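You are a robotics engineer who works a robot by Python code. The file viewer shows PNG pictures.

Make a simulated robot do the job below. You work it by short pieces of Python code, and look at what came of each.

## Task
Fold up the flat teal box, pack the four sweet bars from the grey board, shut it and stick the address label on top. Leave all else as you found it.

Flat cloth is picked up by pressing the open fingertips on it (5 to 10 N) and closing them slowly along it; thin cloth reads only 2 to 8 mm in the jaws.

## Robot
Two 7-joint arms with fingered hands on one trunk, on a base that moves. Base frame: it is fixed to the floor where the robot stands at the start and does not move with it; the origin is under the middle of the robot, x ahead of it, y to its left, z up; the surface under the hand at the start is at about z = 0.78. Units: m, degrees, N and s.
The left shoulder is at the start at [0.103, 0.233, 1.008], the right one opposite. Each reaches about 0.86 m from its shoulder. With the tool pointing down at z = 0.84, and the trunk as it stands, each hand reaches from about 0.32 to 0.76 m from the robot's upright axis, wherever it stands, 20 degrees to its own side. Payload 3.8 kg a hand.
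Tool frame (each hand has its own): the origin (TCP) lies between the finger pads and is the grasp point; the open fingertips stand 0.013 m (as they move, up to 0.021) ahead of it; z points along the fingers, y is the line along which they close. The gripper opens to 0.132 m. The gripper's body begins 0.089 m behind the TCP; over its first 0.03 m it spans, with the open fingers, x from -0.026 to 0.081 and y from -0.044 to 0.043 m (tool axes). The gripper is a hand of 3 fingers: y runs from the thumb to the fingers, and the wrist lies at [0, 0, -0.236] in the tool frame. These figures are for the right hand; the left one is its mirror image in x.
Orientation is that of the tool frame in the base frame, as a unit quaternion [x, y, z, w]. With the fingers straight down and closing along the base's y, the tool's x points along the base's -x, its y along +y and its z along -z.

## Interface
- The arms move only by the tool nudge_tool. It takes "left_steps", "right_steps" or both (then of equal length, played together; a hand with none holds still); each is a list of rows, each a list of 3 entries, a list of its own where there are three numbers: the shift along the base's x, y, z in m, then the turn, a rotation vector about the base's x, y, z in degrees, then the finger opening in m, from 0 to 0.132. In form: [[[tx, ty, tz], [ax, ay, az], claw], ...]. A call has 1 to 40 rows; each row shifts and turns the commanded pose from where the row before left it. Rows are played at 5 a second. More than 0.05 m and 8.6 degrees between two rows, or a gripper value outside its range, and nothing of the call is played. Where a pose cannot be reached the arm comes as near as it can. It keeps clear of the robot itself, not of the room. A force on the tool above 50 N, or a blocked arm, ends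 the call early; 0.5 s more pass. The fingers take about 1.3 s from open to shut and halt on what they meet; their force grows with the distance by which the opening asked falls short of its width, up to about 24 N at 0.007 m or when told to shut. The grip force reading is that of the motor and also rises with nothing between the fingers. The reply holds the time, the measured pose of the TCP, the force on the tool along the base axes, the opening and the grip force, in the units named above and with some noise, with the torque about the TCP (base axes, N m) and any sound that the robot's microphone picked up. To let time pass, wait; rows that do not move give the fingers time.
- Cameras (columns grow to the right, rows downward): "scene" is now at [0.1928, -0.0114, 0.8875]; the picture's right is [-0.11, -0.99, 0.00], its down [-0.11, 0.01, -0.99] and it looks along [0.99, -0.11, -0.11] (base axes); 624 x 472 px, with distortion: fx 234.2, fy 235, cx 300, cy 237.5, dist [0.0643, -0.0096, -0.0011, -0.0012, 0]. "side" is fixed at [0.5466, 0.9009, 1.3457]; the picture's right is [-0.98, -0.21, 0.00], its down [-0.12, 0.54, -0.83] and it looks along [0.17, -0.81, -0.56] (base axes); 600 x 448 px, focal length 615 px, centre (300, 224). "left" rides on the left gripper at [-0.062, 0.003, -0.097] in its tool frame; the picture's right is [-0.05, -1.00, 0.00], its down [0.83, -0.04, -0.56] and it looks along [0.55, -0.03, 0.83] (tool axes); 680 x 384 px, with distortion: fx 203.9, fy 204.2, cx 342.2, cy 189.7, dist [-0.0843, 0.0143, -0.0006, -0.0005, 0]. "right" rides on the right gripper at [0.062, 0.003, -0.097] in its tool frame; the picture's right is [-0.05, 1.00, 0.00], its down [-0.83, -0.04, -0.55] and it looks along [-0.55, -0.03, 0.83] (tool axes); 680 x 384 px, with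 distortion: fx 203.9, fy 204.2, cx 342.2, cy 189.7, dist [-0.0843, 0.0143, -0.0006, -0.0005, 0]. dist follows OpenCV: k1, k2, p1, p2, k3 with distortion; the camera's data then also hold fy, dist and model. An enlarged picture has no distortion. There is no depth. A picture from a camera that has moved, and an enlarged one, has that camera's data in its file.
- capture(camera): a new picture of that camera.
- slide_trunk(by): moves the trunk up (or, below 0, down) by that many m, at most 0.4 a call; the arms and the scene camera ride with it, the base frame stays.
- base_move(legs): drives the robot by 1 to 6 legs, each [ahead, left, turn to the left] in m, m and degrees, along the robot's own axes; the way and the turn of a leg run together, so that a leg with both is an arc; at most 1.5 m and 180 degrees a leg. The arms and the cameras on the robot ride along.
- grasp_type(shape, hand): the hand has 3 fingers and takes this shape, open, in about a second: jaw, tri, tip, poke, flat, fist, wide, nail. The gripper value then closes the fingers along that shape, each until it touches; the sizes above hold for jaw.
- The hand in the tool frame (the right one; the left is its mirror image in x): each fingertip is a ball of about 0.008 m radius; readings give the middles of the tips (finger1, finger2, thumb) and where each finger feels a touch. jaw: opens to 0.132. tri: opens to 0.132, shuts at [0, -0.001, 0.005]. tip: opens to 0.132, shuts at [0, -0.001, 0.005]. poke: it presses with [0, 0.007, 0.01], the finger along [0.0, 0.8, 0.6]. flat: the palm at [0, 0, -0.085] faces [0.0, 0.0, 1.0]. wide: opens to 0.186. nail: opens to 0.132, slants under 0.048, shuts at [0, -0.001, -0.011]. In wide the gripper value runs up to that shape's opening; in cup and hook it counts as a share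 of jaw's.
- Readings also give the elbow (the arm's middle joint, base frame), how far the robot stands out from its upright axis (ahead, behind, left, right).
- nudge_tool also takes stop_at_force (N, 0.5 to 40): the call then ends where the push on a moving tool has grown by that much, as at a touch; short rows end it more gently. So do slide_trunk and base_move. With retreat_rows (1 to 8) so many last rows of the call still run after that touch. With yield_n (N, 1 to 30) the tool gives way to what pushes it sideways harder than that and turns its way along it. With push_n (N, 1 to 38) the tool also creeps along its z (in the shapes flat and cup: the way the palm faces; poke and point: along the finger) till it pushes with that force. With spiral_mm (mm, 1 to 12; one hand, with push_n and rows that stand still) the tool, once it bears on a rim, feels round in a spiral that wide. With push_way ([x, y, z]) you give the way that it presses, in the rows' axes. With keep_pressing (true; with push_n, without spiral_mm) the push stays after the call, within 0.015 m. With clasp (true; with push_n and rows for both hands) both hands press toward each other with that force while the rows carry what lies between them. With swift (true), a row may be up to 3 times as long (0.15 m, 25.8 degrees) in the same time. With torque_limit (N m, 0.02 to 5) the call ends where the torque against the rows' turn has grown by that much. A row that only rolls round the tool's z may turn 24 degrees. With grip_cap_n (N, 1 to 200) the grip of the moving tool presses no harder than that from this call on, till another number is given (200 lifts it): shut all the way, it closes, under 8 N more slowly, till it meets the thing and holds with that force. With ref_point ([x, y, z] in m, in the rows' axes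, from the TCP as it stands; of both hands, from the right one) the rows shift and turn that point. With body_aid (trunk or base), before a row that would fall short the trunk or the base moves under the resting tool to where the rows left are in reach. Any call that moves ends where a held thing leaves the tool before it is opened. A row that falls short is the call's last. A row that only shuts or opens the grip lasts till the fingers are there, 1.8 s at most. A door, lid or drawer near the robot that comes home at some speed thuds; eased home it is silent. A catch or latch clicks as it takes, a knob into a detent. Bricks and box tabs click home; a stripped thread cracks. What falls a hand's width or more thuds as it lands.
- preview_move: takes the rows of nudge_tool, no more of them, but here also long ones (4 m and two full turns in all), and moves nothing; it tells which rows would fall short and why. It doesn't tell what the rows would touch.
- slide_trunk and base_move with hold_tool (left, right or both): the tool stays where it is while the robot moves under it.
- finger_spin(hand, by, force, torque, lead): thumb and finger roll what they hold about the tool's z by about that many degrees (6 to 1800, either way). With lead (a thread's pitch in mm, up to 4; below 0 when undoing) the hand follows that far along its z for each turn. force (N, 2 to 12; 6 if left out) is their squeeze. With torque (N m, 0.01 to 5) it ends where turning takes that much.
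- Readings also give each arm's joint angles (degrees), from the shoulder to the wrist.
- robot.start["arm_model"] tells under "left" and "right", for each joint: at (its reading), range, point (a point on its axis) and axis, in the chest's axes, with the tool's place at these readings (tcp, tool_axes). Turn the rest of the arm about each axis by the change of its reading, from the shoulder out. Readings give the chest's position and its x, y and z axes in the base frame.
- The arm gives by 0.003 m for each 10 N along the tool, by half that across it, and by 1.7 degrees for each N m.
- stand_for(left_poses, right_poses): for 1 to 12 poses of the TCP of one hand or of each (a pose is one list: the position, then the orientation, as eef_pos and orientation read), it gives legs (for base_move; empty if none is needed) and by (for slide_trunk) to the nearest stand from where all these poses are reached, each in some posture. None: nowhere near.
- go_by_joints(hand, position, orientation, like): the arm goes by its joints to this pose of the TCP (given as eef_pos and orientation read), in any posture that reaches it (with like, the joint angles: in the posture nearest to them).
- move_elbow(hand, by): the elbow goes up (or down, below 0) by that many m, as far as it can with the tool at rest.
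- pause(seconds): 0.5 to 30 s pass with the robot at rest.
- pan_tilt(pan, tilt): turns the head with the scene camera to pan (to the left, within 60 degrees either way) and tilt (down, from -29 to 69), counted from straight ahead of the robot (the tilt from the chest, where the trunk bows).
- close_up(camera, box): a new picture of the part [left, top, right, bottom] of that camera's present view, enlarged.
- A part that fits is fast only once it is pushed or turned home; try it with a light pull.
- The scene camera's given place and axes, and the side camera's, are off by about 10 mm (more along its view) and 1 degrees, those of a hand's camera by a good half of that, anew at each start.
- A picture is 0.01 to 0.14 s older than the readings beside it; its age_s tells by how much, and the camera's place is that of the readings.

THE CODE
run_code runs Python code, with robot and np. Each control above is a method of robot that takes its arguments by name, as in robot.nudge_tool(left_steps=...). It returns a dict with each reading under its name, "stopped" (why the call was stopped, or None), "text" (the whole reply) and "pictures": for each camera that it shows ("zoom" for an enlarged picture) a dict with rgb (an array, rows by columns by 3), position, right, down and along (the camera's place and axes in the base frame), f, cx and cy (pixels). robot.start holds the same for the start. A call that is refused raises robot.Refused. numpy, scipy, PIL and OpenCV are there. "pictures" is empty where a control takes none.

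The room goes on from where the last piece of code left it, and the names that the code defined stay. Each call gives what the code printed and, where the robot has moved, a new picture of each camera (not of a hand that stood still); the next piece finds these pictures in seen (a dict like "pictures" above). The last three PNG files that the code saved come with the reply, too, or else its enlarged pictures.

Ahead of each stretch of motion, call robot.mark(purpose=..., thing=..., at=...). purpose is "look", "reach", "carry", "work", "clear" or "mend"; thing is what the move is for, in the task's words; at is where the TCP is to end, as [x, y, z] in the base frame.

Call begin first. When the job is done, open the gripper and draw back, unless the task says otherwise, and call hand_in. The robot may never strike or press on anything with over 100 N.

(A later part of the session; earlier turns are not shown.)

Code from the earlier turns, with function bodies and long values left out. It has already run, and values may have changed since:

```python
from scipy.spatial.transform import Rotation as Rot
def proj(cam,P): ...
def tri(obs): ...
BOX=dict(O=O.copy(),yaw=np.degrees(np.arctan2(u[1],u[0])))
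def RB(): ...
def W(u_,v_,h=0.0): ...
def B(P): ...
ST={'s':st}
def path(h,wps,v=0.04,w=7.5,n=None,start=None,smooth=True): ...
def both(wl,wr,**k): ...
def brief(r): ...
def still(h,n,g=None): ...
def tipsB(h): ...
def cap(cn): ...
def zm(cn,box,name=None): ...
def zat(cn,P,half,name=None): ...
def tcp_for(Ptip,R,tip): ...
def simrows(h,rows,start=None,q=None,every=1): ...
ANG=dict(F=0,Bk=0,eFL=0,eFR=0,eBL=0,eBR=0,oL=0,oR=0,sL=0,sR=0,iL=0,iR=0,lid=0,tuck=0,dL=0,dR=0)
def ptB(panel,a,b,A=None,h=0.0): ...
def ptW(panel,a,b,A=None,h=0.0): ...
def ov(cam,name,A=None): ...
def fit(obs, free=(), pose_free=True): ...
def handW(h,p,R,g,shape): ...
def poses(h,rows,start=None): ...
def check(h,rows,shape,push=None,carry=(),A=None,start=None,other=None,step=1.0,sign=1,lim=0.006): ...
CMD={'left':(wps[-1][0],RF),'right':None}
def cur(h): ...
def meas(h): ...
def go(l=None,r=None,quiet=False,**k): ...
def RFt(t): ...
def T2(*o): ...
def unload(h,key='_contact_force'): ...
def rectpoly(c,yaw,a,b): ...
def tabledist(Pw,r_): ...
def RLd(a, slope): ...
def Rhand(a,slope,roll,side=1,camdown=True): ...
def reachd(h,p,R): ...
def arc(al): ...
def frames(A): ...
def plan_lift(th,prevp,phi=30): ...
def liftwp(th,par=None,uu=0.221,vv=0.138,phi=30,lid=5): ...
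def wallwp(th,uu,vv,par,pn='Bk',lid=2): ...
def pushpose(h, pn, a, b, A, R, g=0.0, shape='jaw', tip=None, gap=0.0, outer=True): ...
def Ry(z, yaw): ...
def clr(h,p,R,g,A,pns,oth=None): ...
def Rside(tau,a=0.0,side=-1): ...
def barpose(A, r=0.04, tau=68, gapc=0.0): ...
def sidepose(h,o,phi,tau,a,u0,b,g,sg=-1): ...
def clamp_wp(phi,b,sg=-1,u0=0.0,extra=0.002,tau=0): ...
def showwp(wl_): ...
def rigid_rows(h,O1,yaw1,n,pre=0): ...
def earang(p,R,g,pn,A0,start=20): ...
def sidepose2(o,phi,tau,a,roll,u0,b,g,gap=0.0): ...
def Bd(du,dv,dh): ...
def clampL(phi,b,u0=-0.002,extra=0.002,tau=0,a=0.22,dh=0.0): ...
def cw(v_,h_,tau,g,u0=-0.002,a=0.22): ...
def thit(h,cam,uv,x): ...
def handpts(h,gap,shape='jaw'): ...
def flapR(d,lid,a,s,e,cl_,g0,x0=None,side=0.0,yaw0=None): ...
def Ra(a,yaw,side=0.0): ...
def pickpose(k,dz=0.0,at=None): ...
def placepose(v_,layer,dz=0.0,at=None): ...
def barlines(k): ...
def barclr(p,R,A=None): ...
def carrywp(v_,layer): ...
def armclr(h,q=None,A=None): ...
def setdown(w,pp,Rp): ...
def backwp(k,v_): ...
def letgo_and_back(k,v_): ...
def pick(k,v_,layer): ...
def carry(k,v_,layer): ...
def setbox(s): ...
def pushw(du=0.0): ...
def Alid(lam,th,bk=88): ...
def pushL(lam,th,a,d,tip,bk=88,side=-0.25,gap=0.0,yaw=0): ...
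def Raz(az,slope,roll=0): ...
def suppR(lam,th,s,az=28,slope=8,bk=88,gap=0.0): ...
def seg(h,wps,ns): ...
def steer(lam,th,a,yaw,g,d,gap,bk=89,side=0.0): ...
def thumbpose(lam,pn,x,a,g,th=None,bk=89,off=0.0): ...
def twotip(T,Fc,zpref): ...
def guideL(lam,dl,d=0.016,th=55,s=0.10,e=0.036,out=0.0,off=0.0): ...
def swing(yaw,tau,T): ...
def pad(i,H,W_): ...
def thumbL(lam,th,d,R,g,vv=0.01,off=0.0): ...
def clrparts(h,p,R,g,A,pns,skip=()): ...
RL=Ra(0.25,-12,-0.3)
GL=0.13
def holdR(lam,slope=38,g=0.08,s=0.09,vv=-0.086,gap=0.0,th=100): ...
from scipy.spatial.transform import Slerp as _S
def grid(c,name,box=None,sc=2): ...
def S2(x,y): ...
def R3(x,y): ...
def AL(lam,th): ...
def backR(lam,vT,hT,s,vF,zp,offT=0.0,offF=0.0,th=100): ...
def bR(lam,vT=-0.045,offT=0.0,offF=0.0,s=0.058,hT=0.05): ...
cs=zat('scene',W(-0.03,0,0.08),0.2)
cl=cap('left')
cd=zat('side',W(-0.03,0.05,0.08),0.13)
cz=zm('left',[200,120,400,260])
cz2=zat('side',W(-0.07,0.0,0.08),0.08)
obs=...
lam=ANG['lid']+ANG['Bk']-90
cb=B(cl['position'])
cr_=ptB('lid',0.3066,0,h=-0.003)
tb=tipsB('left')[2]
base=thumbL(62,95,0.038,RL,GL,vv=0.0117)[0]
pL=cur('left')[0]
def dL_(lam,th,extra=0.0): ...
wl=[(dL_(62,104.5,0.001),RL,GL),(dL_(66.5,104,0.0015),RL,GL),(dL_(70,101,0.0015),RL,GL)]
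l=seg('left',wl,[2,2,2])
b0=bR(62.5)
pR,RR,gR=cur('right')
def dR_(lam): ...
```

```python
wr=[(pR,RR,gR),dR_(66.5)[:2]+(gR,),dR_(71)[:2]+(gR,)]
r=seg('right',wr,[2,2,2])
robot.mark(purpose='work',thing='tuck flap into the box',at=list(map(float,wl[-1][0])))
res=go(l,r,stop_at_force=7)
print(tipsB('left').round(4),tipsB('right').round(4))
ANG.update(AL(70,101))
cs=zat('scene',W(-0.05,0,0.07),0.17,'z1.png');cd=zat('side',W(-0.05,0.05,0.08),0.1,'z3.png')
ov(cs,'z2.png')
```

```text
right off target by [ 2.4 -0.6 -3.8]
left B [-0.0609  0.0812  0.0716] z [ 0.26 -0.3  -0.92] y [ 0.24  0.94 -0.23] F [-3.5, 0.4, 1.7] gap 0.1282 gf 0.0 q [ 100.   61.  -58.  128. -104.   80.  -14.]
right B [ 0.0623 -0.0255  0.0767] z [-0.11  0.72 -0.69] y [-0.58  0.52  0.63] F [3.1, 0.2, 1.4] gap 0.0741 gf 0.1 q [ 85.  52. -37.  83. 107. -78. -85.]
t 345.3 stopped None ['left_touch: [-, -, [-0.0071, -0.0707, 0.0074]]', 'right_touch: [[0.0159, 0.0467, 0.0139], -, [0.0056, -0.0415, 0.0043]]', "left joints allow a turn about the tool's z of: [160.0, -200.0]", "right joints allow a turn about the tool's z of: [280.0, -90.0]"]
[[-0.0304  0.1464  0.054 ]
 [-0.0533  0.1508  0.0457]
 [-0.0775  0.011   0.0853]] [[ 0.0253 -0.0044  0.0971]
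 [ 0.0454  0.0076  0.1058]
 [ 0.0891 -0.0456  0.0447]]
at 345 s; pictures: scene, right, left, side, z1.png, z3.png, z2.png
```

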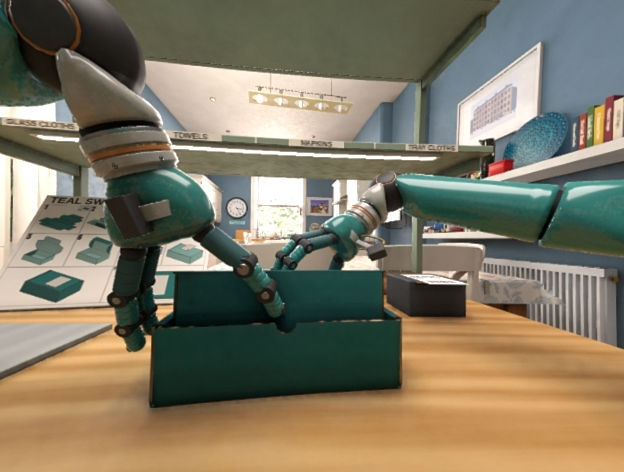

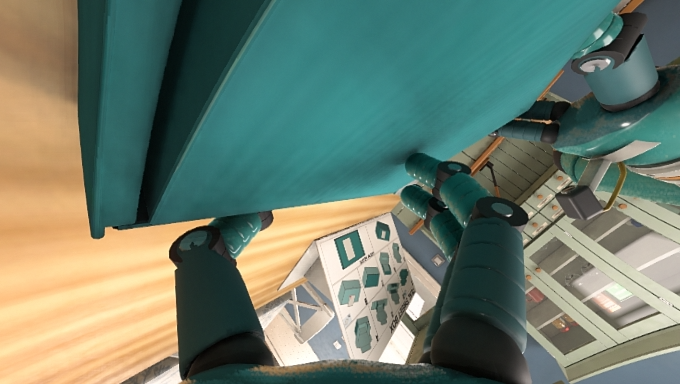

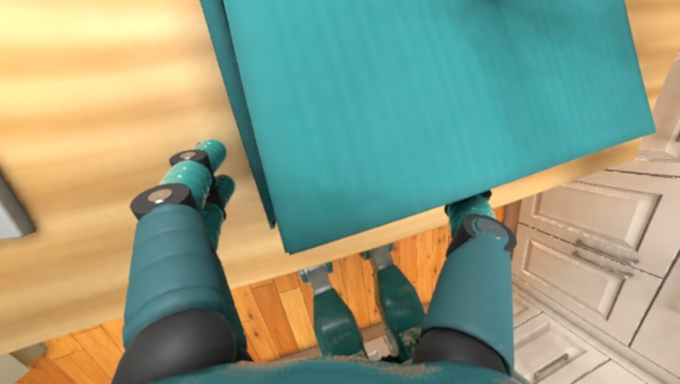

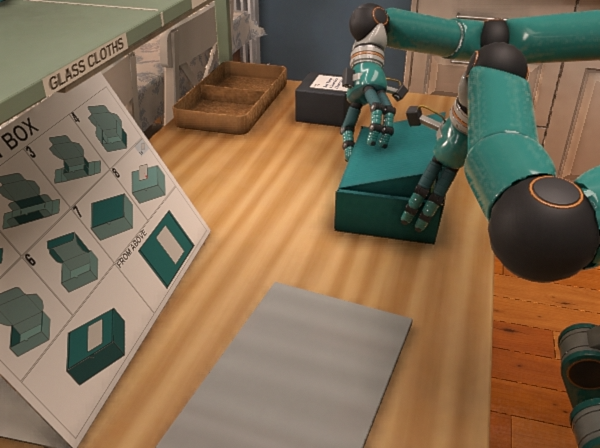

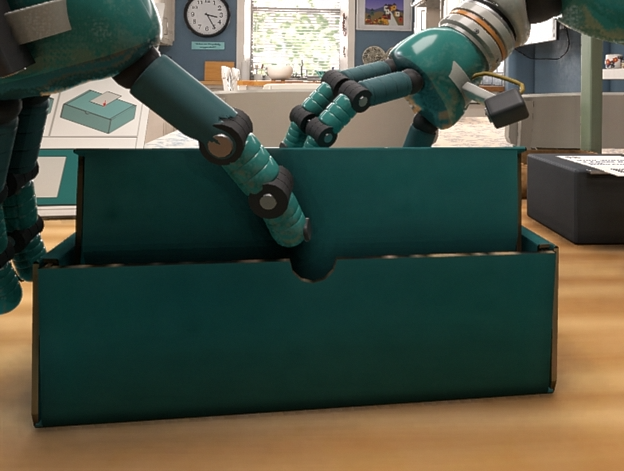

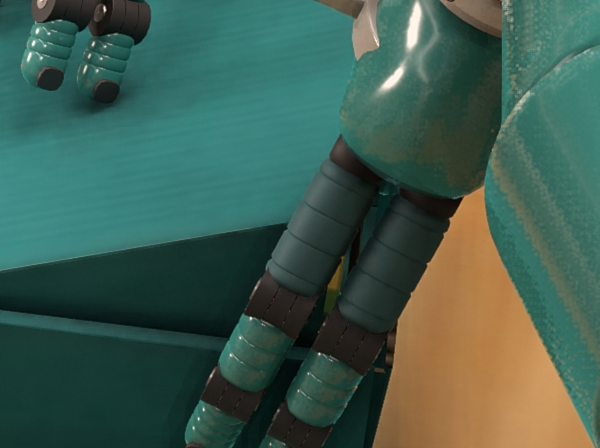

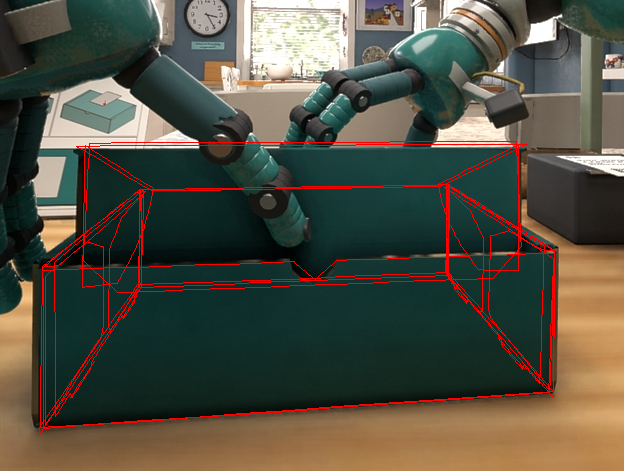

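```python
def Lth(u,v,h): return (tcp_for(W(u,v,h),RL,[0,-GL/2-0.008,0.005]),RL,GL)
print('cmd thumb',B(cur('left')[0]+RL.apply([0,-GL/2-0.008,0.005])))
wl=[Lth(-0.076,0.011,0.085),Lth(-0.093,0.014,0.092),Lth(-0.090,0.020,0.122),Lth(-0.072,0.024,0.132),Lth(-0.060,0.025,0.122),Lth(-0.062,0.025,0.098)]
l=seg('left',wl,[1,2,1,1,1,2])
r=seg('right',[dR_(77)[:2]+(gR,)],[2])+still('right',len(l)-2)
for (p,R,g) in poses('left',l): print(B(p+R.apply([0,-g/2-0.008,0.005])).round(3),clr('left',p,R,g,AL(75,92),['lid','tuck','oL','F'],oth=handW('right',*cur('right'),'jaw')[:2]))
robot.mark(purpose='work',thing='box lid (press shut)',at=list(map(float,wl[-1][0])))
res=go(l,r)
print(tipsB('left').round(4),tipsB('right').round(4))
cs=zat('scene',W(-0.05,0,0.07),0.17,'z1.png')
```

```text
cmd thumb [-0.0753  0.0116  0.0839]
[-0.076  0.011  0.085] {'lid': 0, 'tuck': -8, 'oL': 15, 'F': 7, 'tab': 43, 'oth': 86, 'reach': 0.324}
[-0.085  0.012  0.088] {'lid': 8, 'tuck': -2, 'oL': 17, 'F': 10, 'tab': 46, 'oth': 94, 'reach': 0.316}
[-0.093  0.014  0.092] {'lid': 16, 'tuck': 7, 'oL': 18, 'F': 16, 'tab': 50, 'oth': 102, 'reach': 0.308}
[-0.09   0.02   0.122] {'lid': 13, 'tuck': 12, 'oL': 30, 'F': 36, 'tab': 80, 'oth': 99, 'reach': 0.313}
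[-0.072  0.024  0.132] {'lid': 10, 'tuck': 11, 'oL': 38, 'F': 51, 'tab': 90, 'oth': 84, 'reach': 0.33}
[-0.06   0.025  0.122] {'lid': 3, 'tuck': 6, 'oL': 34, 'F': 48, 'tab': 80, 'oth': 73, 'reach': 0.339}
[-0.061  0.025  0.11 ] {'lid': -8, 'tuck': 0, 'oL': 30, 'F': 36, 'tab': 68, 'oth': 73, 'reach': 0.337}
[-0.062  0.025  0.098] {'lid': -9, 'tuck': -4, 'oL': 29, 'F': 25, 'tab': 56, 'oth': 74, 'reach': 0.334}
left B [-0.0471  0.0934  0.0867] z [ 0.26 -0.29 -0.92] y [ 0.24  0.94 -0.24] F [-0.2, -0.1, 2.6] gap 0.1295 gf 0.0 q [ 100.   63.  -56.  126. -100.   80.  -17.]
right B [ 0.0588 -0.0255  0.0764] z [-0.08  0.69 -0.72] y [-0.62  0.53  0.58] F [0.6, 0.1, 0.1] gap 0.0741 gf 0.1 q [ 85.  52. -38.  85. 105. -78. -85.]
t 347.4 stopped None ['left_touch: [-, -, [0.0034, -0.0738, 0.01]]', 'right_touch: [-, -, [0.0068, -0.0408, 0.0052]]', "left joints allow a turn about the tool's z of: [150.0, -190.0]", "right joints allow a turn about the tool's z of: [290.0, -80.0]"]
[[-0.017   0.1587  0.069 ]
 [-0.0399  0.1629  0.0607]
 [-0.0643  0.0209  0.1012]] [[ 0.0206 -0.0044  0.0943]
 [ 0.0401  0.0082  0.1034]
 [ 0.0874 -0.0464  0.0464]]
at 347 s; pictures: scene, right, left, side, z1.png
```

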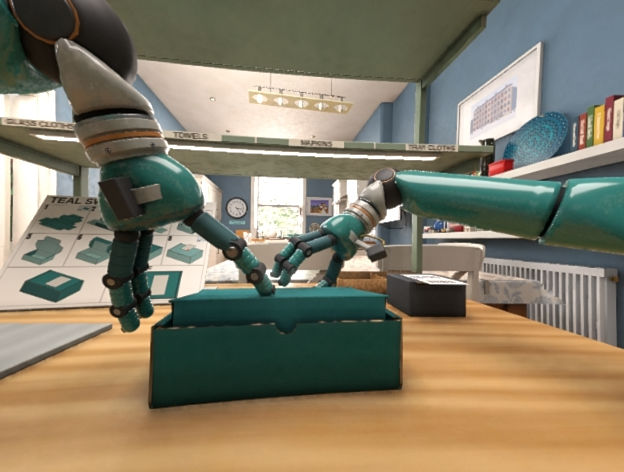

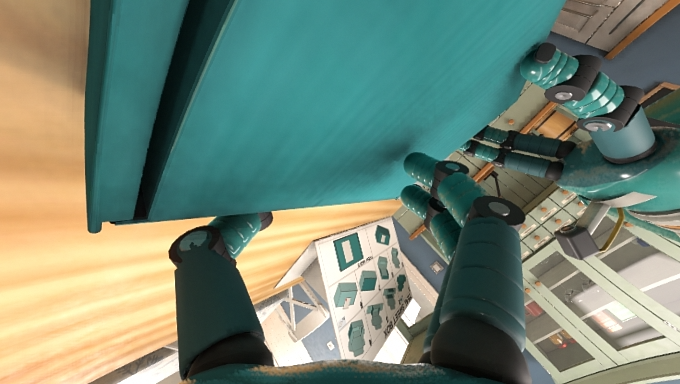

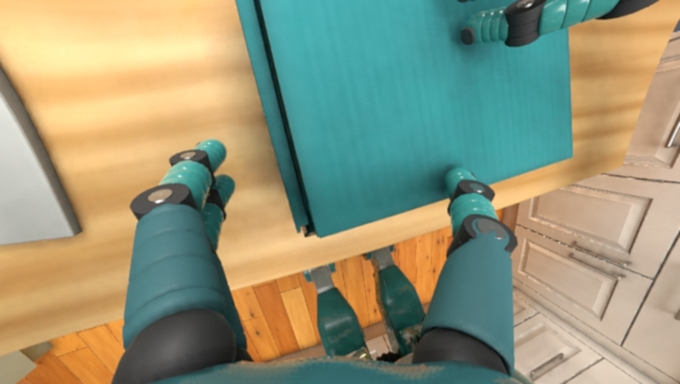

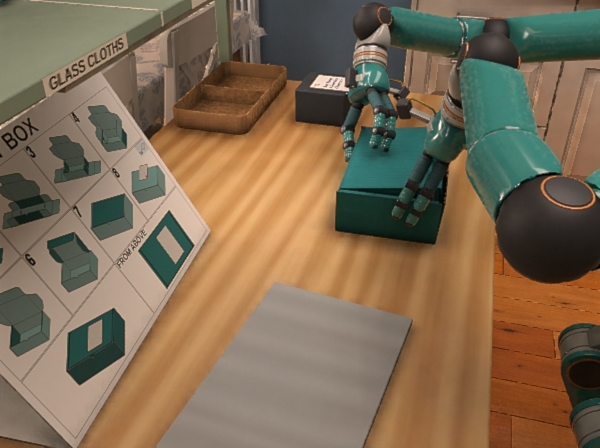

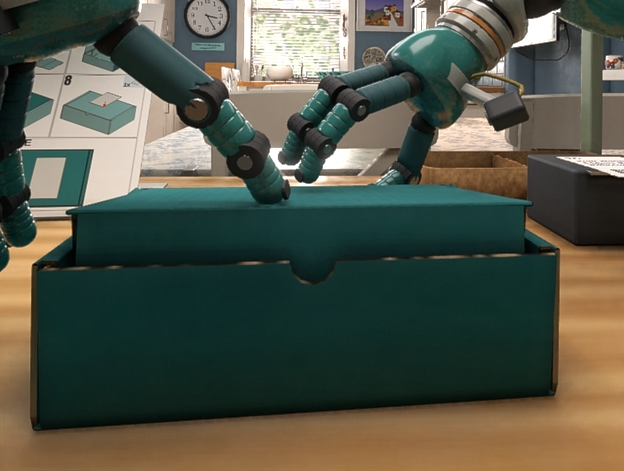

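```python
wl=[Lth(-0.062,0.025,0.072)]
l=path('left',wl,n=7)
robot.mark(purpose='work',thing='box lid (press shut)',at=list(map(float,wl[-1][0])))
res=go(l,None,stop_at_force=4)
print(tipsB('left').round(4));print([x for x in res['text'].split('\n') if 'heard' in x or 'stop' in x])
cs=zat('scene',W(-0.05,0,0.07),0.17,'z1.png');cd=zat('side',W(-0.0,0.05,0.07),0.13,'z3.png')
```

```text
left off target by [-1.1 -0.2  3.3]
left B [-0.0472  0.0952  0.0632] z [ 0.26 -0.29 -0.92] y [ 0.23  0.94 -0.24] F [-0.9, 0.0, 1.8] gap 0.1294 gf 0.1 q [  98.   63.  -58.  126. -104.   78.  -17.]
right B [ 0.0589 -0.0255  0.0765] z [-0.08  0.69 -0.72] y [-0.61  0.53  0.58] F [0.8, -0.6, -0.4] gap 0.0742 gf 0.0 q [ 85.  52. -38.  85. 105. -78. -85.]
t 349.6 stopped stopped in row 7 (left hand): the force on the tool changed by as much as was asked; the commanded pose now lies on the row's line, as far along as the tool got ['left_touch: [-, -, [0.0015, -0.0715, 0.0113]]', "left joints allow a turn about the tool's z of: [160.0, -200.0]", "stopped in row 7 (left hand): the force on the tool changed by as much as was asked; the commanded pose now lies on the row's line, as far along as the tool got"]
[[-0.0174  0.1606  0.0454]
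 [-0.0404  0.1648  0.0372]
 [-0.0633  0.0249  0.0774]]
["stopped in row 7 (left hand): the force on the tool changed by as much as was asked; the commanded pose now lies on the row's line, as far along as the tool got"]
at 350 s; pictures: scene, left, side, z1.png, z3.png
```

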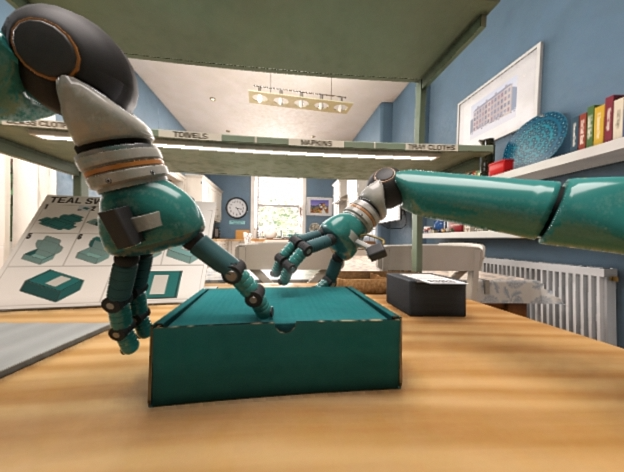

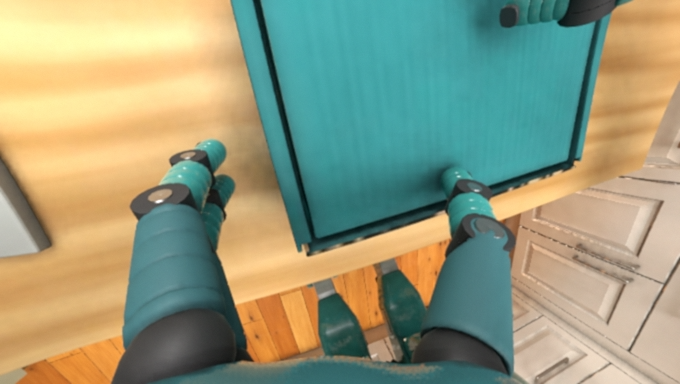

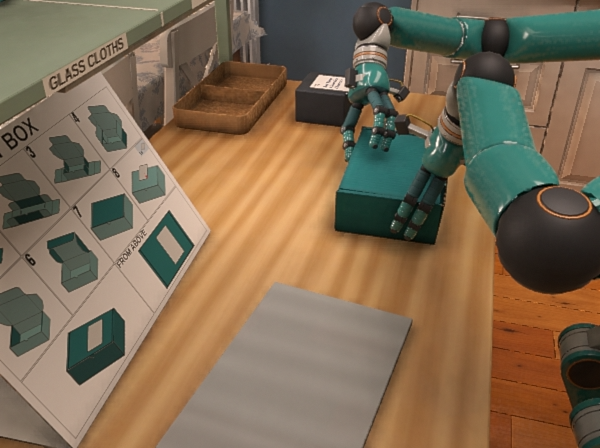

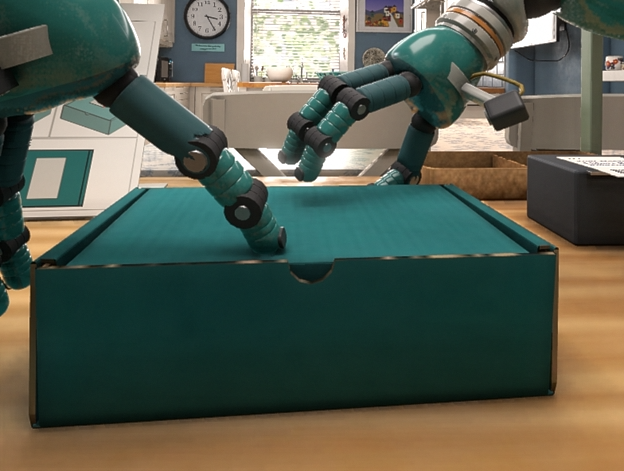

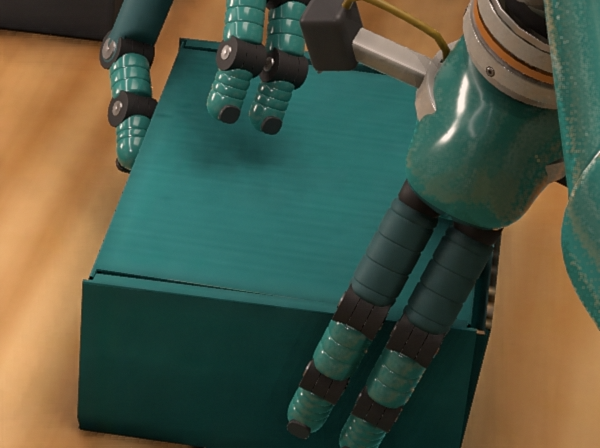

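```python
pl,Rl,gl=cur('left');pr,Rr,gr=cur('right')
RLp=Ra(0.2,-5,-0.45)
wl=[(pl+np.array([0,0,0.03]),Rl,gl),(W(-0.03,0.115,0.15),RLp,gl)]
RRm=Raz(65,40,90)
wr=[(pr+RB().apply([0.008,-0.008,0.025]),Rr,gr),(W(0.075,-0.085,0.145),_S([0,1],Rot.concatenate([Rr,RRm]))(0.5),gr),(W(0.085,-0.17,0.17),RRm,gr)]
l,r=both(wl,wr,v=0.035)
A=AL(90,90)
for (p,R,g),(p2,R2,g2) in zip(poses('left',l),poses('right',r)): print(clr('left',p,R,g,A,['lid','oL']),clr('right',p2,R2,g2,A,['lid','Bk','oR']))
robot.mark(purpose='clear',thing='shut box',at=list(map(float,wr[-1][0])))
res=go(l,r)
cs=zat('scene',W(-0.05,0,0.07),0.17,'z1.png');cd=zat('side',W(-0.0,0.0,0.07),0.15,'z3.png')
```

```text
{'lid': 4, 'oL': 29, 'tab': 43, 'reach': 0.333} {'lid': 9, 'Bk': 8, 'oR': 36, 'tab': 71, 'reach': 0.502}
{'lid': 15, 'oL': 29, 'tab': 53, 'reach': 0.334} {'lid': 13, 'Bk': 13, 'oR': 34, 'tab': 83, 'reach': 0.494}
{'lid': 25, 'oL': 29, 'tab': 63, 'reach': 0.335} {'lid': 18, 'Bk': 19, 'oR': 31, 'tab': 92, 'reach': 0.485}
{'lid': 37, 'oL': 31, 'tab': 71, 'reach': 0.337} {'lid': 23, 'Bk': 24, 'oR': 30, 'tab': 98, 'reach': 0.476}
{'lid': 45, 'oL': 35, 'tab': 78, 'reach': 0.341} {'lid': 28, 'Bk': 29, 'oR': 31, 'tab': 105, 'reach': 0.468}
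{'lid': 50, 'oL': 40, 'tab': 86, 'reach': 0.345} {'lid': 38, 'Bk': 37, 'oR': 37, 'tab': 111, 'reach': 0.46}
{'lid': 56, 'oL': 46, 'tab': 93, 'reach': 0.35} {'lid': 53, 'Bk': 50, 'oR': 49, 'tab': 114, 'reach': 0.454}
{'lid': 62, 'oL': 53, 'tab': 100, 'reach': 0.356} {'lid': 71, 'Bk': 66, 'oR': 65, 'tab': 106, 'reach': 0.449}
{'lid': 69, 'oL': 60, 'tab': 107, 'reach': 0.363} {'lid': 92, 'Bk': 86, 'oR': 84, 'tab': 100, 'reach': 0.446}
right off target by [ 0.8 -2.8 -2.2]
left B [-0.0296  0.1139  0.1488] z [ 0.2  -0.45 -0.87] y [ 0.19  0.89 -0.41] F [-0.5, -0.2, -0.2] gap 0.1294 gf 0.0 q [ 99.  70. -47. 120. -85.  76. -26.]
right B [ 0.0858 -0.1728  0.1678] z [ 0.32  0.69 -0.65] y [0.28 0.59 0.76] F [-0.1, -0.5, 0.5] gap 0.0742 gf 0.1 q [ 74.  79. -26.  99. 110. -64. -30.]
t 351.9 stopped None ["left joints allow a turn about the tool's z of: [140.0, -200.0]", "right joints allow a turn about the tool's z of: [210.0, -140.0]"]
at 352 s; pictures: scene, right, left, side, z1.png, z3.png
```

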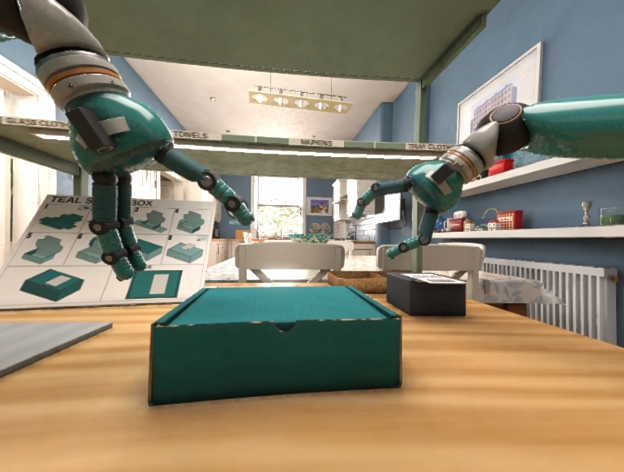

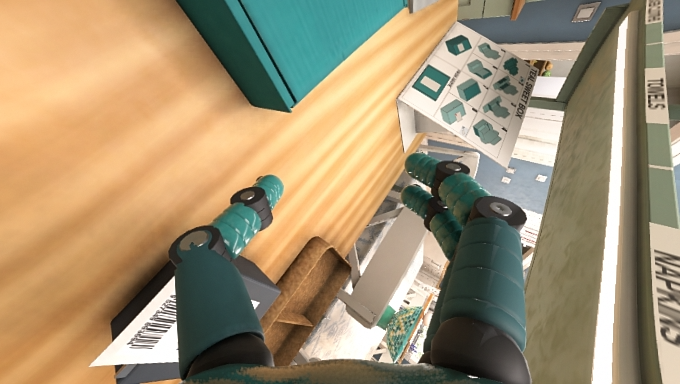

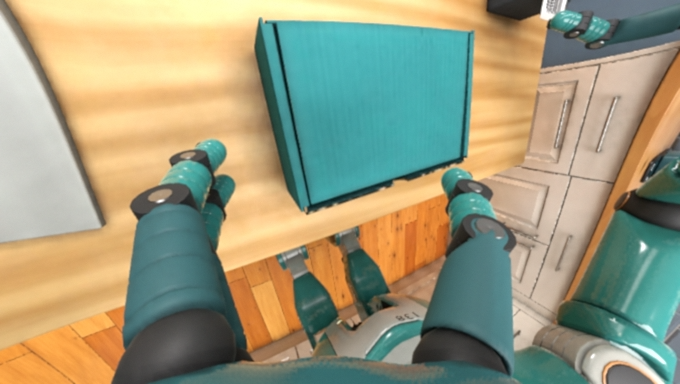

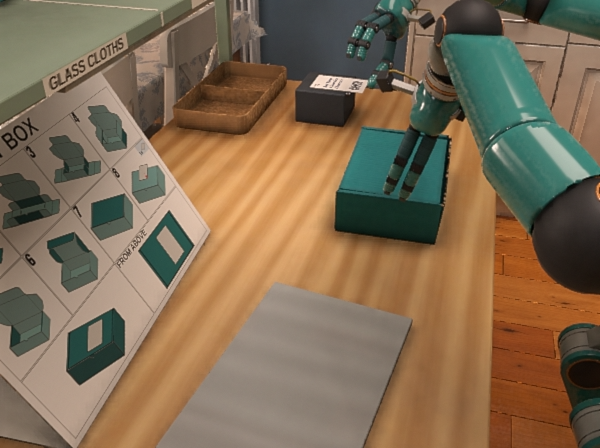

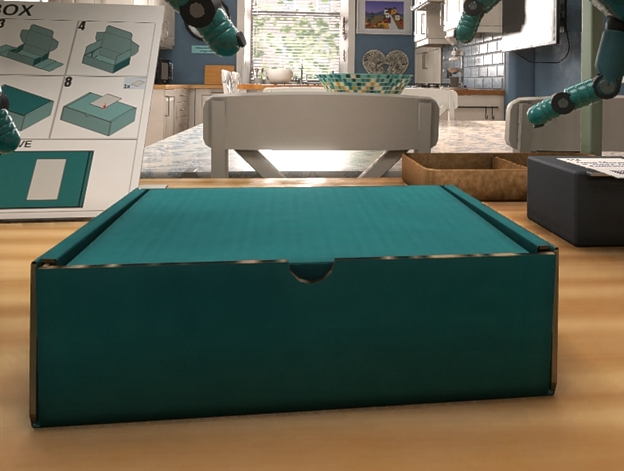

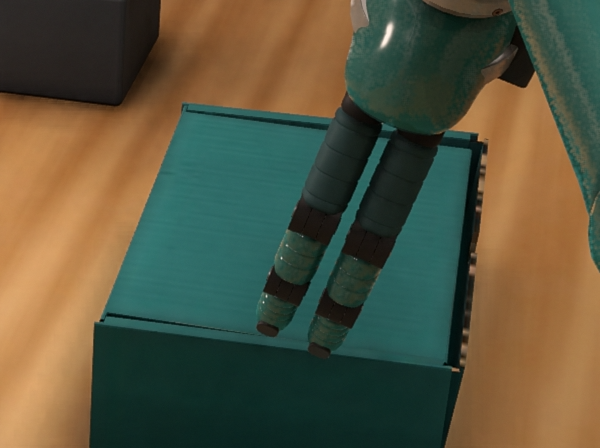

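```python
Lc=np.array([0.73,-0.37,0.854])
a1=zat('scene',Lc,0.11,'z1.png');a2=zat('side',Lc,0.11,'z2.png');a3=zm('scene',[110,225,215,305],'z3.png')
a4=cap('right')
```

```text
at 352 s; pictures: z1.png, z2.png, z3.png
```

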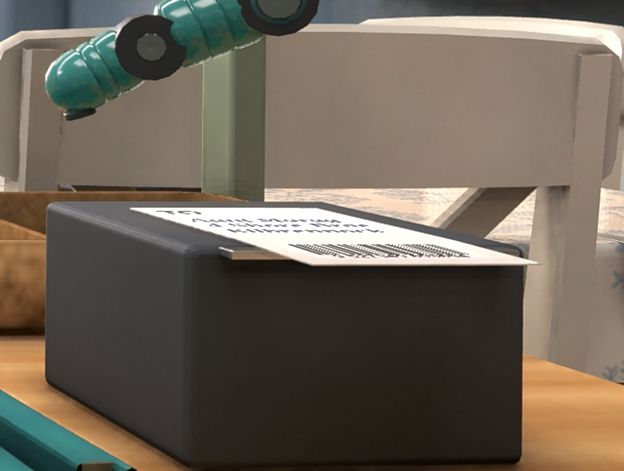

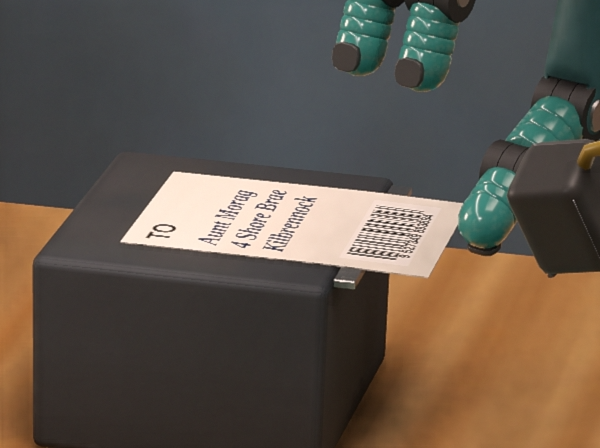

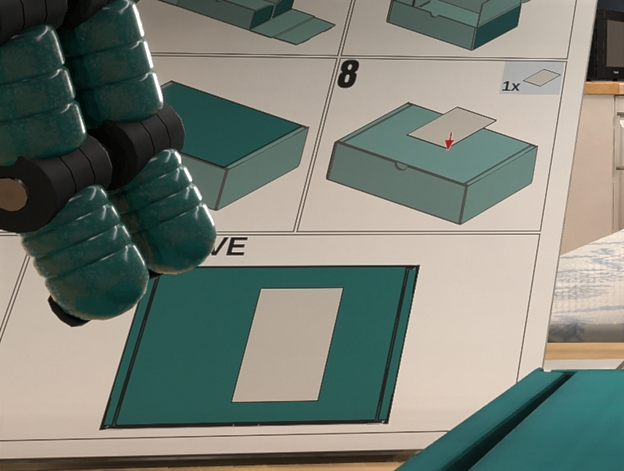

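```python
import cv2
Hh=cv2.getPerspectiveTransform(np.float32([[151,265],[419,265],[389,423],[100,429]]),np.float32([[0.081,0.1255],[0.081,-0.1255],[-0.083,-0.1255],[-0.083,0.1255]]))
q=cv2.perspectiveTransform(np.float32([[[260,288],[343,288],[319,401],[232,402]]]),Hh)[0];print(q,q.mean(0))
print('far-left',tri([(a1,(129,208)),(a2,(120,240))]))
print('far-right',tri([(a1,(322,207.5)),(a2,(173,171))]))
print('near-left',tri([(a1,(312,265)),(a2,(428,277))]))
print('near-right',tri([(a1,(542,264)),(a4,(88,366))]))
print('plate near-left',tri([(a1,(233,252)),(a2,(355,284))]))
print(a1['position'],ST['s']['chest position'])
```

```text
[[ 0.0562  0.02  ]
 [ 0.0559 -0.0574]
 [-0.0602 -0.0584]
 [-0.0597  0.0186]] [-0.0019 -0.0193]
far-left (array([ 0.7922, -0.3353,  0.8561]), [0.0004946180848978762, 0.0004946180848979321])
far-right (array([ 0.787 , -0.4139,  0.8555]), [0.00036932846072723494, 0.0003693284607270684])
near-left (array([ 0.6783, -0.3266,  0.855 ]), [0.0002504710904774535, 0.0002504710904774866])
near-right (array([ 0.6705, -0.4015,  0.8555]), [0.0009574465108788727, 0.0009574465108788344])
plate near-left (array([ 0.703 , -0.3169,  0.8545]), [0.0001186857808491763, 0.00011868578084918852])
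[ 0.2628 -0.0077  0.937 ] [0.1162, -0.0008, 1.0483]
at 352 s; pictures: none, as the robot has not moved
```

```python
LN=np.array([0.6750,-0.3650,0.8553]);LAZ=-4.8;ld=np.array([np.cos(np.radians(LAZ)),np.sin(np.radians(LAZ)),0])
RP=Raz(LAZ-BOX['yaw'],5,90)
print(RP.apply([[1,0,0],[0,1,0],[0,0,1]]).round(3))
for back in (0.10,0.13):
    sh=np.array([back,0,0]);print('back',back)
    st=cur('right')
    pre=LN+ld*(-0.035)+[0,0,0.004];gr_=LN+ld*0.009
    rows=path('right',[(pre+sh+[-0.025,0.03,0.04],Raz(15,15,90),0.05),(pre+sh,RP,0.035),(gr_+sh,RP,0.035),(gr_+sh+[-0.02,0,0.04],RP,0.0),(W(-0.05,-0.019,0.15)+sh,Raz(0,20,90),0.0),(W(-0.05,-0.019,0.11)+sh,Raz(0,22,90),0.0)],start=st)
    simrows('right',rows,start=st,every=3)
```

```text
[[ 0.084  0.996 -0.   ]
 [ 0.087 -0.007  0.996]
 [ 0.993 -0.083 -0.087]]
back 0.1
1 [ 70.  84. -25. 102. 111. -55. -28.] 0.0 0.0 [ 0.31 -0.52  1.03] [ 0.56 -0.38  1.09]
4 [ 58.  95. -27. 110. 104. -27. -15.] 0.0 0.0 [ 0.26 -0.55  1.06] [ 0.52 -0.4   1.05]
7 [ 47.  95. -26. 115.  39. -16.  51.] 0.0 0.0 [ 0.25 -0.55  1.05] [ 0.5 -0.4  1. ]
10 [ 43.  84. -26. 115.  -5. -33.  88.] 0.0 0.0 [ 0.25 -0.54  0.99] [ 0.49 -0.37  0.93]
13 [ 50.  69. -31. 104. -21. -43.  92.] 0.0 0.0 [ 0.29 -0.51  0.91] [ 0.53 -0.35  0.88]
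16 [ 50.  74. -28. 110. -12. -46.  87.] 0.0 0.0 [ 0.28 -0.52  0.94] [ 0.52 -0.34  0.92]
19 [ 54.  69. -29. 126.  -4. -65.  76.] 0.0 0.0 [ 0.3  -0.51  0.93] [ 0.48 -0.27  0.96]
22 [ 67.  47. -38. 133.  -7. -93.  65.] 0.0 0.0 [ 0.38 -0.41  0.87] [ 0.43 -0.14  0.99]
25 [  72.   26.  -40.  130.  -15. -106.   54.] 0.0 0.0 [ 0.4  -0.29  0.83] [ 0.41 -0.05  1.01]
27 [  65.   21.  -38.  128.  -19. -102.   50.] 0.0 0.0 [ 0.37 -0.28  0.8 ] [ 0.41 -0.05  0.98]
back 0.13
1 [ 70.  82. -25. 101. 110. -55. -28.] 0.0 0.0 [ 0.32 -0.52  1.02] [ 0.57 -0.38  1.09]
4 [ 60.  90. -27. 106. 102. -31. -16.] 0.0 0.0 [ 0.28 -0.54  1.04] [ 0.54 -0.4   1.05]
7 [ 53.  89. -28. 109.  51. -19.  36.] 0.0 0.0 [ 0.27 -0.54  1.02] [ 0.53 -0.4   1.  ]
10 [ 48.  79. -27. 109.   1. -31.  78.] 0.0 0.0 [ 0.27 -0.53  0.96] [ 0.52 -0.37  0.93]
13 [ 54.  65. -31.  97. -20. -40.  88.] 0.0 0.0 [ 0.3  -0.49  0.9 ] [ 0.56 -0.35  0.88]
16 [ 54.  69. -28. 104. -10. -43.  82.] 0.0 0.0 [ 0.3  -0.51  0.93] [ 0.55 -0.34  0.92]
19 [ 58.  66. -29. 119.  -3. -62.  73.] 0.0 0.0 [ 0.32 -0.49  0.92] [ 0.51 -0.27  0.96]
22 [ 69.  47. -38. 128.  -5. -88.  64.] 0.0 0.0 [ 0.38 -0.4   0.88] [ 0.46 -0.14  0.99]
25 [  77.   32.  -43.  125.   -8. -102.   61.] 0.0 0.0 [ 0.42 -0.31  0.86] [ 0.44 -0.05  1.01]
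27 [  74.   31.  -45.  123.   -9. -100.   62.] 0.0 0.0 [ 0.41 -0.31  0.85] [ 0.44 -0.05  0.98]
at 352 s; pictures: none, as the robot has not moved
```

```python
pr=meas('right')[0]
robot.mark(purpose='reach',thing='address label',at=list(map(float,pr+[-0.12,0,0])))
res=robot.base_move(legs=[[-0.12,0,0]]);ST['s']=res;CMD['left']=None;CMD['right']=None
brief(res);print(res['robot x, y, heading'] if 'robot x, y, heading' in res else '',res['chest position'])
a2=zat('side',Lc,0.11);a1=zat('scene',Lc,0.11,'z1.png');a4=cap('right');cl=cap('left')
ANG.update(AL(91.5,88));ov(cl,'z2.png')
cor=np.array([[0.7922,-0.3353,0.8555],[0.787,-0.4139,0.8555],[0.6715,-0.403,0.8555],[0.6783,-0.3266,0.8555]])
print(proj(a1,cor).round(1),proj(a4,cor).round(1))
```

```text
left B [-0.1498  0.1109  0.1482] z [ 0.21 -0.44 -0.87] y [ 0.19  0.89 -0.41] F [-0.5, -0.4, -0.2] gap 0.1294 gf 0.0 q [ 99.  70. -47. 120. -85.  76. -26.]
right B [-0.0324 -0.1747  0.1681] z [ 0.32  0.69 -0.65] y [0.28 0.59 0.76] F [-0.4, 0.2, 0.4] gap 0.0742 gf 0.0 q [ 74.  79. -26.  99. 110. -63. -30.]
t 353.6 stopped None []
[-0.0569, 0.0032, 0.1] [-0.0045, -0.0005, 1.049]
[[141.6 210.7]
 [341.  211. ]
 [519.5 255.6]
 [285.9 254.9]] [[307.5 310.5]
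 [276.9 354.3]
 [224.1 353.9]
 [268.6 297.3]]
at 354 s; pictures: scene, right, left, side, z1.png, z2.png
```

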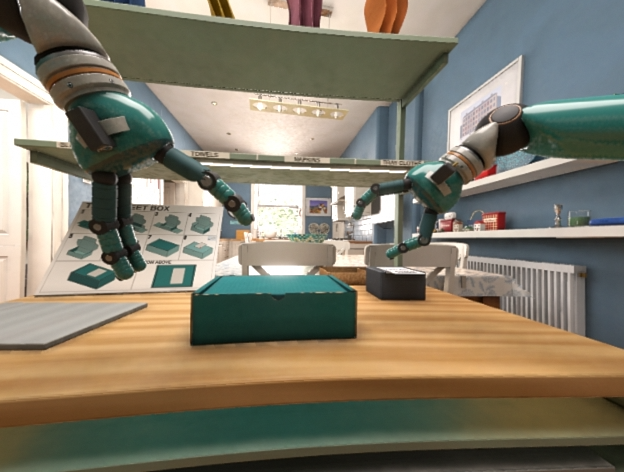

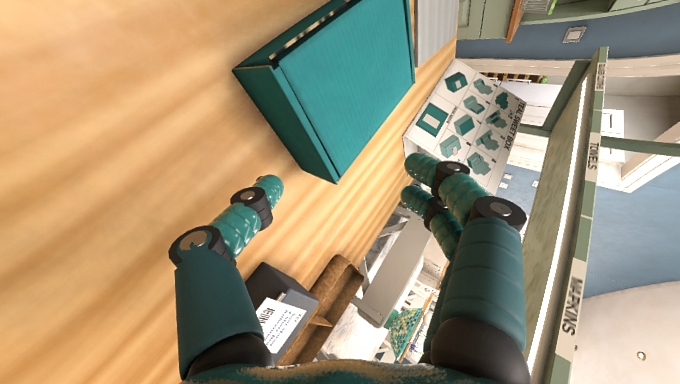

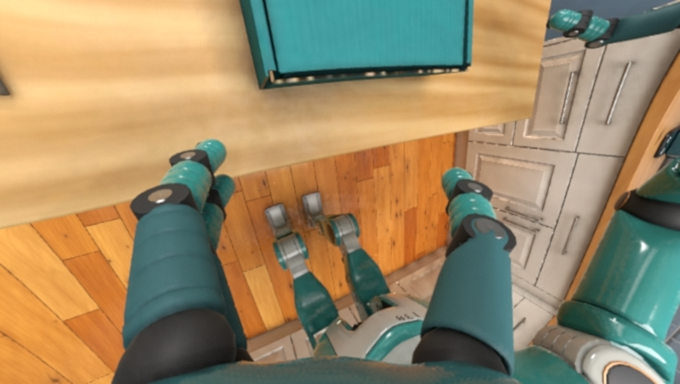

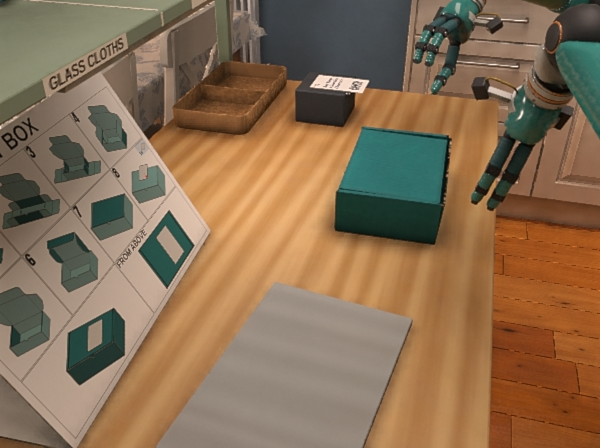

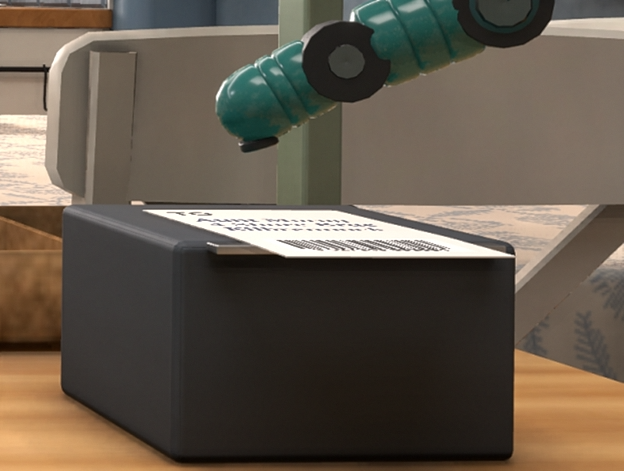

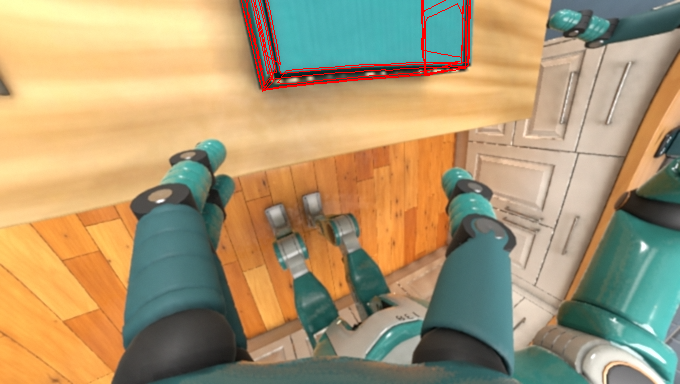

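```python
RP=Raz(13-BOX['yaw'],5,90);zP=RP.apply([0,0,1]);PP=LN+ld*0.0135
gp=PP-0.005*zP;pre=gp-0.04*np.array([zP[0],zP[1],0])+[0,0,0.001]
R0=cur('right')[1]
Rm=_S([0,1],Rot.concatenate([R0,RP]))(0.7)
r=path('right',[(np.array([0.585,-0.335,0.90]),Rm,0.05),(pre,RP,0.035)],v=0.035)
for p,R,g in poses('right',r): print(p.round(3),clr('right',p,R,g,ANG,['oR','lid']))
simrows('right',r,every=2)
print(robot.preview_move(right_steps=r)['text'][:400])
```

```text
[ 0.546 -0.231  0.947] {'oR': 100, 'lid': 111, 'tab': 121, 'reach': 0.435}
[ 0.549 -0.253  0.941] {'oR': 114, 'lid': 125, 'tab': 116, 'reach': 0.422}
[ 0.555 -0.274  0.934] {'oR': 127, 'lid': 139, 'tab': 109, 'reach': 0.413}
[ 0.563 -0.293  0.925] {'oR': 141, 'lid': 151, 'tab': 99, 'reach': 0.407}
[ 0.572 -0.312  0.914] {'oR': 152, 'lid': 162, 'tab': 88, 'reach': 0.405}
[ 0.582 -0.33   0.903] {'oR': 163, 'lid': 174, 'tab': 73, 'reach': 0.406}
[ 0.595 -0.347  0.891] {'oR': 167, 'lid': 179, 'tab': 58, 'reach': 0.412}
[ 0.618 -0.362  0.875] {'oR': 164, 'lid': 176, 'tab': 40, 'reach': 0.43}
[ 0.645 -0.376  0.857] {'oR': 163, 'lid': 175, 'tab': 19, 'reach': 0.455}
1 [ 68.  85. -25. 102. 113. -53. -31.] 0.0 0.0 [ 0.18 -0.53  1.03] [ 0.44 -0.39  1.09]
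3 [ 56.  95. -27. 107. 120. -29. -34.] 0.0 0.0 [ 0.14 -0.55  1.06] [ 0.41 -0.42  1.05]
5 [ 49.  98. -30. 109. 126.  -8. -39.] 0.0 0.0 [ 0.12 -0.55  1.07] [ 0.39 -0.44  1.  ]
7 [ 47.  94. -35. 107. 130.   9. -45.] 0.0 0.0 [ 0.12 -0.55  1.04] [ 0.38 -0.44  0.94]
9 [ 50.  80. -38.  96. 128.  19. -48.] 0.0 0.0 [ 0.15 -0.53  0.97] [ 0.42 -0.43  0.88]
every row is in reach
right fingertips at the last pose, as now bent (base frame): [[0.649, -0.363, 0.901], [0.655, -0.386, 0.901], [0.643, -0.376, 0.809]]
at 354 s; pictures: scene, side
```

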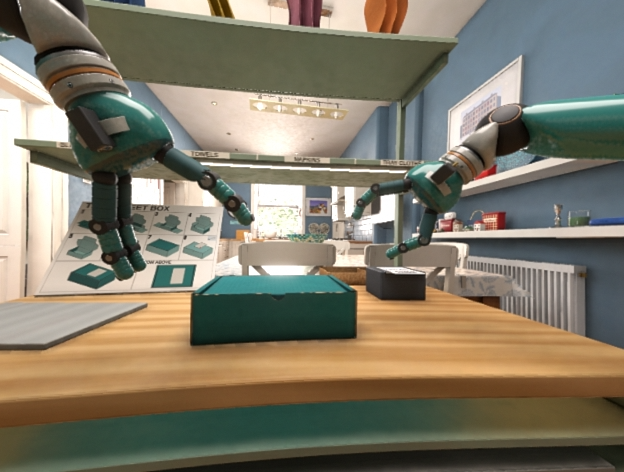

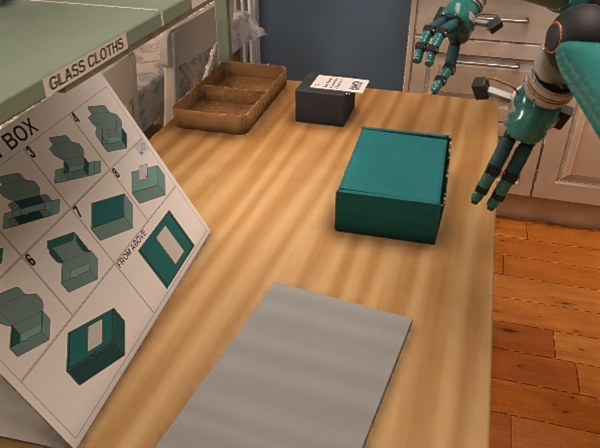

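```python
def placeR(phi,lift=0.0,uc=-0.002,vc=-0.019,hl=0.0735):
    # label turned to lie along u, pitched by phi about its far edge
    Rl0=Rot.from_euler('z',LAZ,degrees=True)
    Rl=RB()*Rot.from_euler('y',phi,degrees=True)
    far=W(uc+0.0575,vc,hl+lift);Rrel=Rl*Rl0.inv()
    LF=LN+ld*0.115
    return far+Rrel.apply(gp-LF),Rrel*RP
st=poses('right',r)[-1]
pp,Rpp=placeR(18)
rows=path('right',[(gp,RP,0.035),(gp+[-0.015,0,0.035],RP,0.0),(W(-0.04,-0.17,0.16),_S([0,1],Rot.concatenate([RP,Rpp]))(0.6),0.0),(pp+[0,0,0.025],Rpp,0.0),(pp,Rpp,0.0)],start=st)
q=simrows('right',r,every=20);simrows('right',rows,start=st,q=q,every=2)
print(robot.preview_move(right_steps=r+rows)['text'][:400])
for phi in (12,14,16,18,20):
    pp,Rpp=placeR(phi);print(phi,B(pp).round(4),[clr('right',pp,Rpp,g,ANG,['lid','F','oR']) for g in (0.005,0.025)])
```

```text
1 [ 68.  85. -25. 102. 113. -53. -31.] 0.0 0.0 [ 0.18 -0.53  1.03] [ 0.44 -0.39  1.09]
9 [ 50.  80. -38.  96. 128.  19. -48.] 0.0 0.0 [ 0.15 -0.53  0.97] [ 0.42 -0.43  0.88]
1 [ 57.  74. -39.  88. 132.  14. -55.] 0.0 0.0 [ 0.18 -0.51  0.95] [ 0.45 -0.42  0.88]
3 [ 56.  82. -39.  96. 147.  16. -65.] 0.0 0.0 [ 0.17 -0.53  0.99] [ 0.44 -0.42  0.92]
5 [ 67.  94. -54. 114. 159.  27. -65.] 0.0 0.0 [ 0.15 -0.54  1.06] [ 0.39 -0.38  0.96]
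7 [ 128.   97. -119.  132.  164.   44.  -59.] 0.0 0.0 [ 0.17 -0.52  1.14] [ 0.33 -0.31  0.99]
9 [ 153.   77. -147.  136.  164.   57.  -41.] 0.0036 3.0 [ 0.24 -0.45  1.21] [ 0.32 -0.25  1.  ]
10 [ 152.   66. -147.  135.  164.   61.  -33.] 0.0077 6.4 [ 0.27 -0.4   1.22] [ 0.32 -0.22  0.99]
11 [ 153.   58. -147.  132.  164.   62.  -26.] 0.0115 9.7 [ 0.29 -0.36  1.23] [ 0.33 -0.19  0.98]
12 [ 152.   52. -147.  130.  164.   61.  -22.] 0.0135 11.6 [ 0.3  -0.33  1.23] [ 0.34 -0.17  0.98]
13 [ 149.   49. -147.  128.  164.   63.  -20.] 0.0127 10.7 [ 0.32 -0.31  1.22] [ 0.34 -0.17  0.95]
every row is in reach
right fingertips at the last pose, as now bent (base frame): [[0.552, -0.04, 0.93], [0.559, -0.063, 0.928], [0.519, -0.053, 0.844]]
12 [-0.0483 -0.0205  0.096 ] [{'lid': -5, 'F': -8, 'oR': 73, 'tab': 60, 'reach': 0.318}, {'lid': -10, 'F': -9, 'oR': 73, 'tab': 55, 'reach': 0.318}]
14 [-0.0475 -0.0205  0.0996] [{'lid': 0, 'F': -3, 'oR': 76, 'tab': 65, 'reach': 0.318}, {'lid': -6, 'F': -7, 'oR': 76, 'tab': 60, 'reach': 0.318}]
16 [-0.0465 -0.0205  0.1032] [{'lid': 4, 'F': 1, 'oR': 77, 'tab': 70, 'reach': 0.318}, {'lid': -2, 'F': -4, 'oR': 77, 'tab': 66, 'reach': 0.318}]
18 [-0.0454 -0.0205  0.1067] [{'lid': 8, 'F': 6, 'oR': 78, 'tab': 75, 'reach': 0.32}, {'lid': 3, 'F': 1, 'oR': 78, 'tab': 71, 'reach': 0.32}]
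20 [-0.0442 -0.0205  0.1102] [{'lid': 12, 'F': 10, 'oR': 79, 'tab': 81, 'reach': 0.322}, {'lid': 7, 'F': 6, 'oR': 78, 'tab': 77, 'reach': 0.322}]
at 354 s; pictures: scene, side
```

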